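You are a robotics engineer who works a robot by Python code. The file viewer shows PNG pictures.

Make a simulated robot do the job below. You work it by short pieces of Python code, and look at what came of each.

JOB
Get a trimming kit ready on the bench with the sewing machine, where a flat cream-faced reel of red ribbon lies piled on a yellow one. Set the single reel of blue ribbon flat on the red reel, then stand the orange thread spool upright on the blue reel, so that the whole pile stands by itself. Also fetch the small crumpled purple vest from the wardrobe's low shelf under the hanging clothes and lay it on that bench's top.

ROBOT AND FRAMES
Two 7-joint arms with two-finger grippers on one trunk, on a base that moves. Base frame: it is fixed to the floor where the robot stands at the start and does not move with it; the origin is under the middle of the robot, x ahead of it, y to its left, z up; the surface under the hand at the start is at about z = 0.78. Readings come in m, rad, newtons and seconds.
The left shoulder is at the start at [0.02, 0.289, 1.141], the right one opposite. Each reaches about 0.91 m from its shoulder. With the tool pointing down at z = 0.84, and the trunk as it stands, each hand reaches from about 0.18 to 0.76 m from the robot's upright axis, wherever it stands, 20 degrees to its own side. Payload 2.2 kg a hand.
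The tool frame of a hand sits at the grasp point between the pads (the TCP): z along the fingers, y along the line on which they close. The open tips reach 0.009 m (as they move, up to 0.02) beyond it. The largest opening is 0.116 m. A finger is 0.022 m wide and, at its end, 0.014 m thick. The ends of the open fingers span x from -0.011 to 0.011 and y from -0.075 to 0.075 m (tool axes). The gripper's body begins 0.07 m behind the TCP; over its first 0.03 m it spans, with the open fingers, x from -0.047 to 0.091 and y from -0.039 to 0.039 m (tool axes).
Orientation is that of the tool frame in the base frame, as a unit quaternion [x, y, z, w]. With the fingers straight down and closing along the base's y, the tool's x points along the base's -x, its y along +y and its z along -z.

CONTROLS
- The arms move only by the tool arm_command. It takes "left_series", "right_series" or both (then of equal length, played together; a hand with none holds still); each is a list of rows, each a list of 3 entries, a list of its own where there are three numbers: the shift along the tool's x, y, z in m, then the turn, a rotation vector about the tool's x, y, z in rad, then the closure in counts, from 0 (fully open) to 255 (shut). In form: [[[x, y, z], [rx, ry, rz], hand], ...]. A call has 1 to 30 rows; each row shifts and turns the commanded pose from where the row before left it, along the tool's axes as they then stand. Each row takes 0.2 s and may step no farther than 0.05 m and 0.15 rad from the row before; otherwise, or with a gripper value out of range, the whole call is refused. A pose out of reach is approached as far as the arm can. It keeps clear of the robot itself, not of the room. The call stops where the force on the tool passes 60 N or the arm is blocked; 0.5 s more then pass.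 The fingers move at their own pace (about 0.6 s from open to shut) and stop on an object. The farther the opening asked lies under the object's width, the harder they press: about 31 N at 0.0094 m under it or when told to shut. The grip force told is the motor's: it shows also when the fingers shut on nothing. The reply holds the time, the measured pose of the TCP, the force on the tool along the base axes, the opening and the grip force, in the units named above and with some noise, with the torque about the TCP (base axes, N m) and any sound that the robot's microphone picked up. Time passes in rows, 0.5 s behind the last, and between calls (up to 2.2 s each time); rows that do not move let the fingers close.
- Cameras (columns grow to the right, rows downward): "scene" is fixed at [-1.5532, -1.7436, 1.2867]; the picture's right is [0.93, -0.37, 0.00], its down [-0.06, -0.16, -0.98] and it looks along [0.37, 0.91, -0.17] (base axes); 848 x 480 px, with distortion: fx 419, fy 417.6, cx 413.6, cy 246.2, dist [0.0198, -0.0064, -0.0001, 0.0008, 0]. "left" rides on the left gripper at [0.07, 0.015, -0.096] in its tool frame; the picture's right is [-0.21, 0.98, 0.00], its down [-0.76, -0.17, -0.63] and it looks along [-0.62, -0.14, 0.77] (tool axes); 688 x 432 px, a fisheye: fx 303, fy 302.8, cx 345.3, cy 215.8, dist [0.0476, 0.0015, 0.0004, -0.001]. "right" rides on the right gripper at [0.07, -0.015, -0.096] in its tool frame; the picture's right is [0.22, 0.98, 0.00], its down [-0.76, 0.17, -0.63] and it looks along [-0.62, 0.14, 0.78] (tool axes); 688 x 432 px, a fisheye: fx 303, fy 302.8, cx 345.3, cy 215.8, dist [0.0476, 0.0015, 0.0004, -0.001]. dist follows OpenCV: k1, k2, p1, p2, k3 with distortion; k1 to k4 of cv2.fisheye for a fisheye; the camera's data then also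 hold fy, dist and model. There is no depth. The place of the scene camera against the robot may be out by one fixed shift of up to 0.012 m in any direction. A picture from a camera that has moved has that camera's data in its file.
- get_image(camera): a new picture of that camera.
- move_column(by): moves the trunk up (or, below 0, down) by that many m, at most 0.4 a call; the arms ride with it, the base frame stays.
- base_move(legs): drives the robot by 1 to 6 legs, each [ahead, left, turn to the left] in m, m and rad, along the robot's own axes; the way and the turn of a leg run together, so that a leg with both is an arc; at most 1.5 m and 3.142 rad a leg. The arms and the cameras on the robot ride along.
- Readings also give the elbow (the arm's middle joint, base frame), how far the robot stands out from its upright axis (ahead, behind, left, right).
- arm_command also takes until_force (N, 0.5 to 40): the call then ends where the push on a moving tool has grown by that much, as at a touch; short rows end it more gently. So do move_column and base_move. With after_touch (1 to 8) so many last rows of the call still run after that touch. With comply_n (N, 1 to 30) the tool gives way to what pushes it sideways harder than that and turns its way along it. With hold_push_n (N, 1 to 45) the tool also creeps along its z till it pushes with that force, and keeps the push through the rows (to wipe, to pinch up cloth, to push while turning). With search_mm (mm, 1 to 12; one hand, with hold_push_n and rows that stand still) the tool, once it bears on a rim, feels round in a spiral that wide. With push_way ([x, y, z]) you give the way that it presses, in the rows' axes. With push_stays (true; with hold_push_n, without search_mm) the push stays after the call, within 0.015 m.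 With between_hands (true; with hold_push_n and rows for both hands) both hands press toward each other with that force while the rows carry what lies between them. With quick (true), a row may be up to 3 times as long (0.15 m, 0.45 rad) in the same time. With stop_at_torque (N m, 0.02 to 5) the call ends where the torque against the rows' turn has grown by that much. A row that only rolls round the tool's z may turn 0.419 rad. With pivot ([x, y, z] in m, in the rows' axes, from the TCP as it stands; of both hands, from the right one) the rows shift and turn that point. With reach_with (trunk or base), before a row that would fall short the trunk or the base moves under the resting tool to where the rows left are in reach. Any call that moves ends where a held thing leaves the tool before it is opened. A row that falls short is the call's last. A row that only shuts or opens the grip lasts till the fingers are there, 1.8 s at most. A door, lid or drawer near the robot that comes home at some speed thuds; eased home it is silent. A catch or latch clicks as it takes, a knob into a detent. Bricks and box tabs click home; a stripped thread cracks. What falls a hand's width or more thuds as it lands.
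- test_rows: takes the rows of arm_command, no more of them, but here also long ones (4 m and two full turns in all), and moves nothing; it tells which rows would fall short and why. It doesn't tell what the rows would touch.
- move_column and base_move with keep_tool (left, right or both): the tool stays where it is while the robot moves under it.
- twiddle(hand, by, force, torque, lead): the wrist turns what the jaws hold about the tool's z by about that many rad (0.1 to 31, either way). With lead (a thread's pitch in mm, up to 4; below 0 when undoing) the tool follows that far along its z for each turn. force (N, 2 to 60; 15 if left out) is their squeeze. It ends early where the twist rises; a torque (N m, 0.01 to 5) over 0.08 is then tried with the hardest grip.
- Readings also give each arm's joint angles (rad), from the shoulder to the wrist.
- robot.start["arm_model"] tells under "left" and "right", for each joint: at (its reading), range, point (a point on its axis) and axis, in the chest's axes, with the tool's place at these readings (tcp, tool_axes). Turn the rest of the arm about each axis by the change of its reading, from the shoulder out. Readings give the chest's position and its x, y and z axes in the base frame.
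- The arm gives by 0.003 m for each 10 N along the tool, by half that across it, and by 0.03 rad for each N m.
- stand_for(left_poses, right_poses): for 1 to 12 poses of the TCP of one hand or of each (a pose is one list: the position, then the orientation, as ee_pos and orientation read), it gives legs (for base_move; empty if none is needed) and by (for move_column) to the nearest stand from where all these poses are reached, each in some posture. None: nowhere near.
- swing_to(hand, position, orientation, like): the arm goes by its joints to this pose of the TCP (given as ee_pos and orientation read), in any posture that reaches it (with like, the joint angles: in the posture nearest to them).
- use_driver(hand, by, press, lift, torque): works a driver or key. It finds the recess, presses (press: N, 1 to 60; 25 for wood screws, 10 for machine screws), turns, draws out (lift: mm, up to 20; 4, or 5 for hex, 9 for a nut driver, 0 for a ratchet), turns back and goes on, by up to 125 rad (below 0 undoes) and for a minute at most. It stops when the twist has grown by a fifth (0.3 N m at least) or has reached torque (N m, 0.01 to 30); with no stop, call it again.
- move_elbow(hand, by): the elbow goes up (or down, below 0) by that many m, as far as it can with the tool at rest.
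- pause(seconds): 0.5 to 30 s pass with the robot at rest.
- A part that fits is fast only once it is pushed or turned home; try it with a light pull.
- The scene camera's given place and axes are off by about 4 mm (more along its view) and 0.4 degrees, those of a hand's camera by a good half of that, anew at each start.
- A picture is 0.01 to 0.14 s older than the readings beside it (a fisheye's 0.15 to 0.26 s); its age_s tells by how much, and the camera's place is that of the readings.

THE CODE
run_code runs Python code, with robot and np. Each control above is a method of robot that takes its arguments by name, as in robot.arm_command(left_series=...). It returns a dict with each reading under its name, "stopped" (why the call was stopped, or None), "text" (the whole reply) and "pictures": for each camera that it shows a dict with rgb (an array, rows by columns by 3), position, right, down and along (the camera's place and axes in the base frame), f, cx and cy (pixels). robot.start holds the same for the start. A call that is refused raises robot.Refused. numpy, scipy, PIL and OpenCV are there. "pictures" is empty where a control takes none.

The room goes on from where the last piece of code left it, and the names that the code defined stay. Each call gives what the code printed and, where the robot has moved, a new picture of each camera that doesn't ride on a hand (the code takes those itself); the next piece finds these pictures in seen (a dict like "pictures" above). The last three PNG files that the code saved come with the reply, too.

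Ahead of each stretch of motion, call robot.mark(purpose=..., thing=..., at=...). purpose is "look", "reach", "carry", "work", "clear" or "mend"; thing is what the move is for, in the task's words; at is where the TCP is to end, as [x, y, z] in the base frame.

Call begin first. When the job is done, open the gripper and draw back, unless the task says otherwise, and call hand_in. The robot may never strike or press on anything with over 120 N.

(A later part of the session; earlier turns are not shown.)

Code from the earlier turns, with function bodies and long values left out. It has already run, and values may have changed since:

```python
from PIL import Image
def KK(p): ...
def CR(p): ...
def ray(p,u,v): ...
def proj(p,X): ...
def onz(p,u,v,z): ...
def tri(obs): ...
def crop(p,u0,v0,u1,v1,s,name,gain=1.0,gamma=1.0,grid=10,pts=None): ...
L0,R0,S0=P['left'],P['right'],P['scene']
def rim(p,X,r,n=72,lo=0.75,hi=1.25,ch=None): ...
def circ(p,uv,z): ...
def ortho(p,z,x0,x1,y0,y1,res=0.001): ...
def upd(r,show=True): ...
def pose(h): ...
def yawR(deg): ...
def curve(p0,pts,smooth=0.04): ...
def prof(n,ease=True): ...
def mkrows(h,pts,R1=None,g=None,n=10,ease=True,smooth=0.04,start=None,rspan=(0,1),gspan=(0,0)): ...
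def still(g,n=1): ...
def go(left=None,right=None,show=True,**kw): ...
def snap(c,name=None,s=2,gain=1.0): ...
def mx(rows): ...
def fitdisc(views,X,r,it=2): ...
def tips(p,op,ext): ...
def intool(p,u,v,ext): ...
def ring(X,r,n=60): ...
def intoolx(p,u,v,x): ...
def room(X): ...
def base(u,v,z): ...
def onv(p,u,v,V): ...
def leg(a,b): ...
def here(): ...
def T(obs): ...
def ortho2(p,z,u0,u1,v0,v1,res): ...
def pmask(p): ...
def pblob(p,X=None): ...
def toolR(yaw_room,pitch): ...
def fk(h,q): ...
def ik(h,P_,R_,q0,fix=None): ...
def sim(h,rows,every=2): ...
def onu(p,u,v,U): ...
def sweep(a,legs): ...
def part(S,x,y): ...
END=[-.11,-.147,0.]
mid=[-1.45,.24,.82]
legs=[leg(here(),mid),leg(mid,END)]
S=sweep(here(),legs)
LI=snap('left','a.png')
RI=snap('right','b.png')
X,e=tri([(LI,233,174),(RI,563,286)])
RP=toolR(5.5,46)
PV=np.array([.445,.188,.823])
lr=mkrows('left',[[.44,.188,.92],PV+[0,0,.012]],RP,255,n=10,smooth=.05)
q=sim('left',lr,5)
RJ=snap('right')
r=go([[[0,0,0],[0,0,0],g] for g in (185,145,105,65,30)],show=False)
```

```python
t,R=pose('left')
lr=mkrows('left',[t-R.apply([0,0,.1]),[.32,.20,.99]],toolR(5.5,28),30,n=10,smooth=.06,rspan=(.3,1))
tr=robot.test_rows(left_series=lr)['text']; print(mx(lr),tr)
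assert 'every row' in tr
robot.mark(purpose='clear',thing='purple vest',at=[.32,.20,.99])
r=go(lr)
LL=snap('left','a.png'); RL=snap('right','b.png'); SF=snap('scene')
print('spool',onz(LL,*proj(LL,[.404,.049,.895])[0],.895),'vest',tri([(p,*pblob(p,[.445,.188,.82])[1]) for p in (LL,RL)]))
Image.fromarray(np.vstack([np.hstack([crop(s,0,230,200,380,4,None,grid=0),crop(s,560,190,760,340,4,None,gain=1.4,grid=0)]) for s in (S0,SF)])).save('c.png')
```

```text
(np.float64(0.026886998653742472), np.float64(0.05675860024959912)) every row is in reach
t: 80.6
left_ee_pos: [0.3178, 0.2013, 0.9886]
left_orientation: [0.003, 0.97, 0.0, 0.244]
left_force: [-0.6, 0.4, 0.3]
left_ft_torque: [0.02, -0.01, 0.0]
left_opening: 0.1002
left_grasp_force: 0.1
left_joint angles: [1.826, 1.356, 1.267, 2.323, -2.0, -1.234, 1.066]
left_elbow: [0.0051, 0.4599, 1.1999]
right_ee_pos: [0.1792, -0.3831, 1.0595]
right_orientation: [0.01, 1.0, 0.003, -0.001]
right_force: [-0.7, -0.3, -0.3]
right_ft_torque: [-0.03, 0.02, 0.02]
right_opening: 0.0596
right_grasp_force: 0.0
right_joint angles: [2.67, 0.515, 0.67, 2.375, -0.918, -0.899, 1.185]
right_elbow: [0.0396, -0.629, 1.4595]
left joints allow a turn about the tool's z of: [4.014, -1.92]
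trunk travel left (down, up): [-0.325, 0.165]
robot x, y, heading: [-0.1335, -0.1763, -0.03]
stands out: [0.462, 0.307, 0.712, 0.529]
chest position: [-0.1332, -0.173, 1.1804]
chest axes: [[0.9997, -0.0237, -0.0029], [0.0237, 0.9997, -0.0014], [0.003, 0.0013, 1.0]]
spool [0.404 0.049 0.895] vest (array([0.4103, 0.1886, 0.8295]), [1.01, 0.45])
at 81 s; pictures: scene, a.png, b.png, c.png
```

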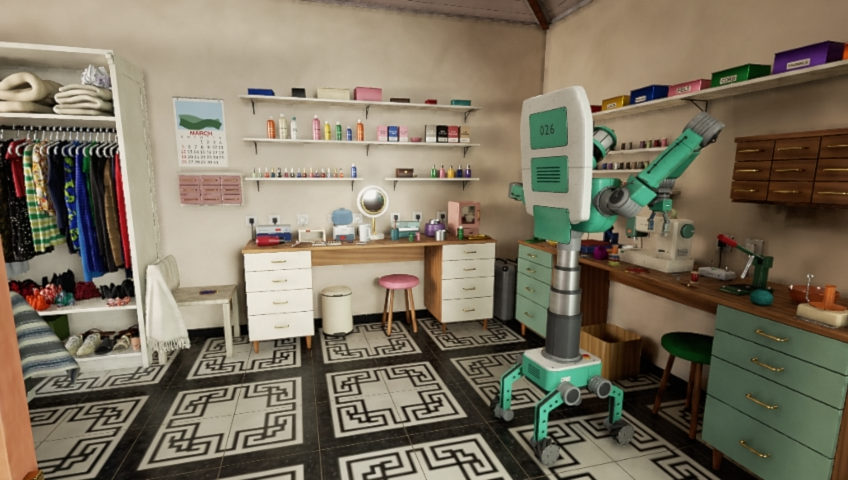

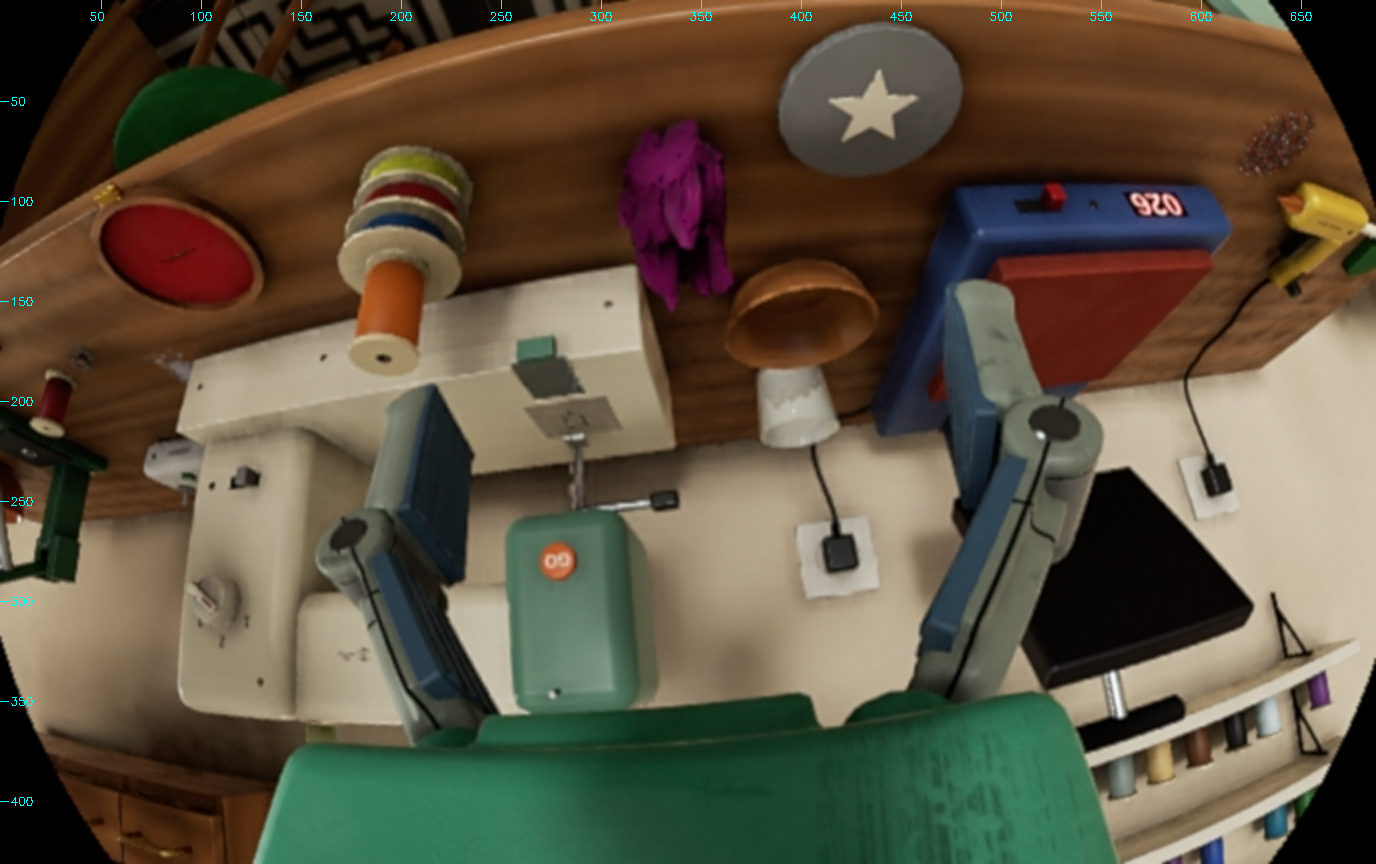

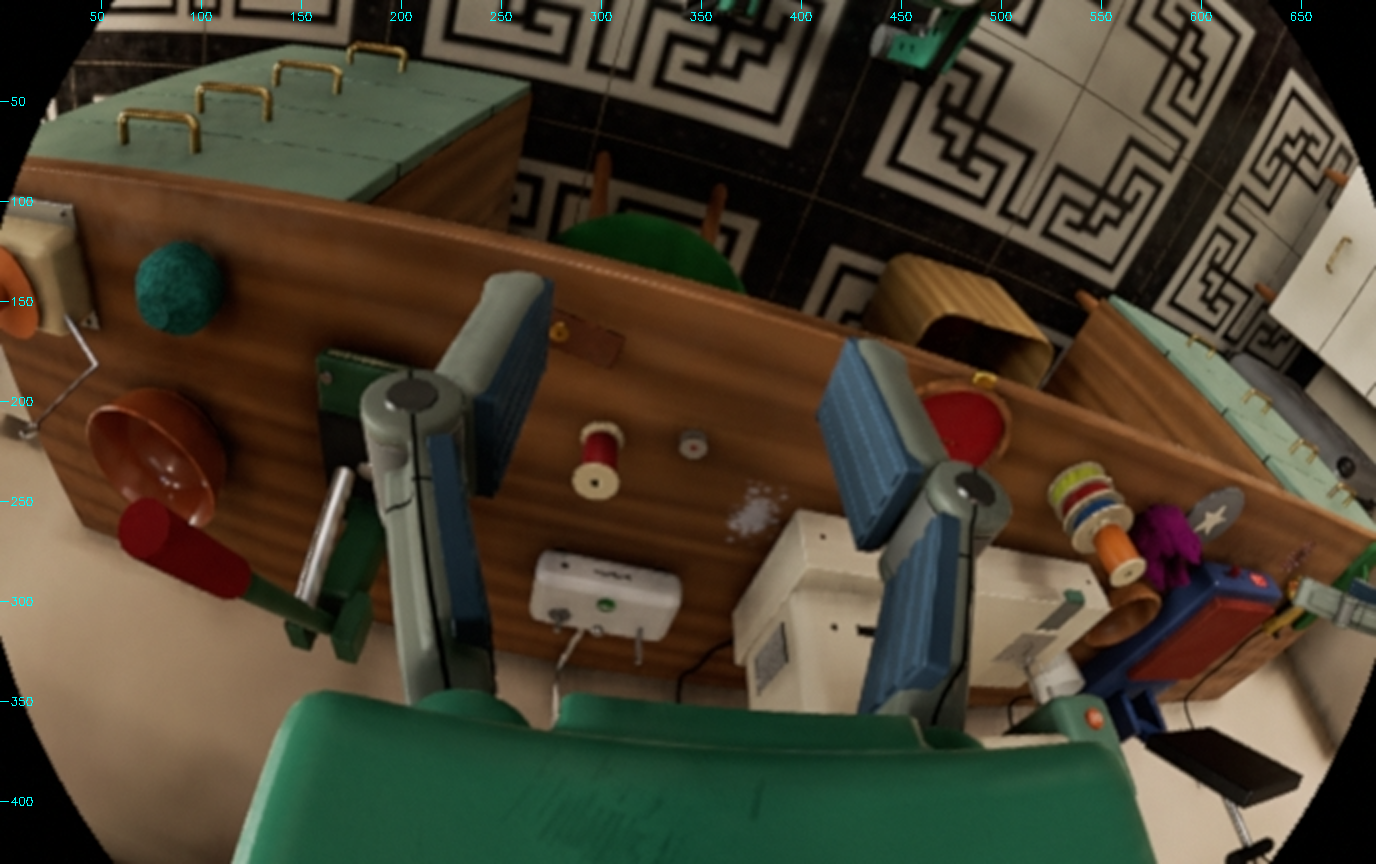

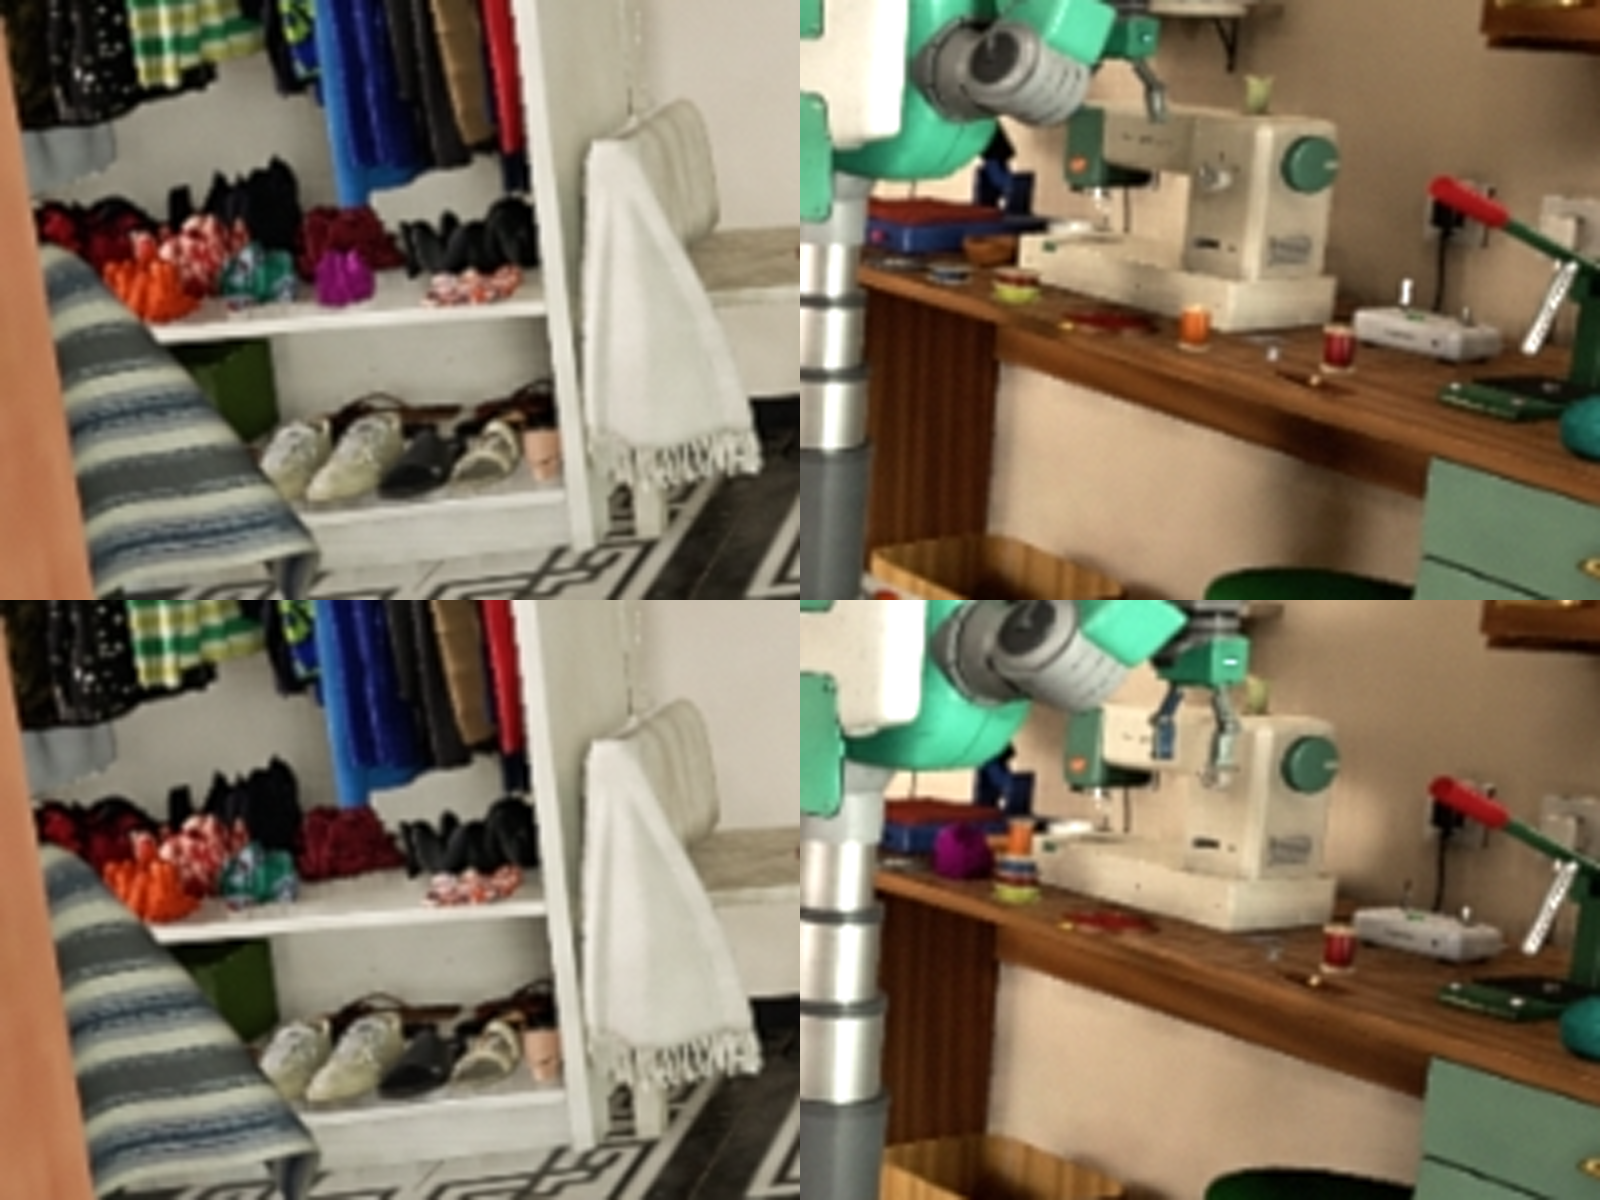

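```python
r=upd(robot.pause(seconds=1.0),False); print(r['t'],[k for k in r if 'sound' in k])
LM=snap('left'); RM=snap('right')
for p in (LL,LM,RL,RM): print(pblob(p,[.445,.188,.82])[1:],proj(p,[.445,.188,.823]))
print(tri([(LM,338,105),(RM,584,271)]),'front foot',onz(LM,342,60,.79),'edge',onz(LM,342,10,.783))
Image.fromarray(np.hstack([crop(p,270,0,410,190,5,None,gain=1.5) for p in (LL,LM)])).save('a.png')
```

```text
81.6 []
(array([333.859 ,  92.4726]), array([ 315,   60,   36,   65, 1695], dtype=int32)) [[340.061  110.5767]]
(array([334.3359,  92.1663]), array([ 316,   60,   35,   65, 1563], dtype=int32)) [[339.6172 110.5862]]
(array([589.0029, 266.4642]), array([579, 254,  22,  27, 349], dtype=int32)) [[577.783  275.4524]]
(array([589.1075, 266.9812]), array([579, 254,  22,  28, 372], dtype=int32)) [[577.6815 275.4227]]
(array([0.4276, 0.189 , 0.8285]), [2.17, 1.0]) front foot [0.4071 0.2016 0.79  ] edge [0.3553 0.2128 0.783 ]
at 82 s; pictures: scene, a.png
```

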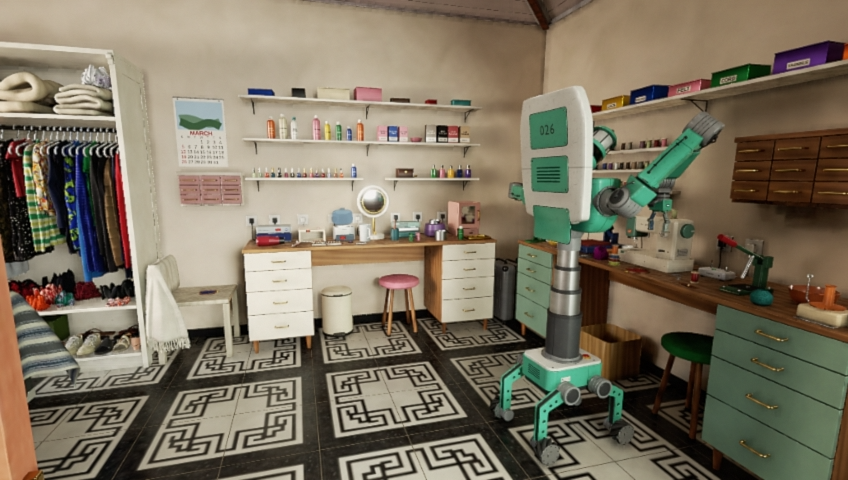

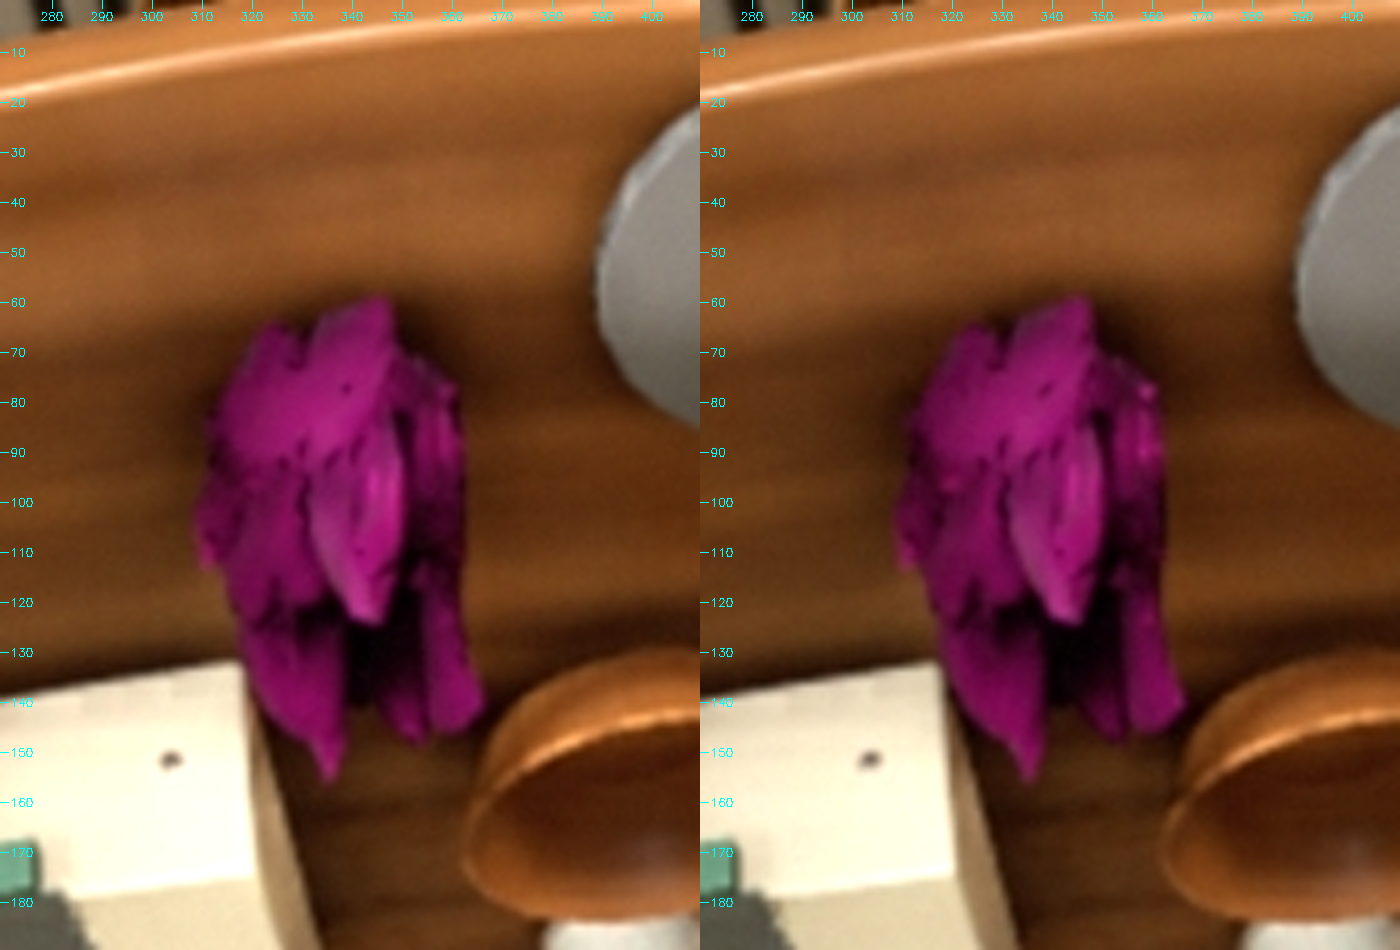

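Request:
hand_in()

```text
Handed in.
```

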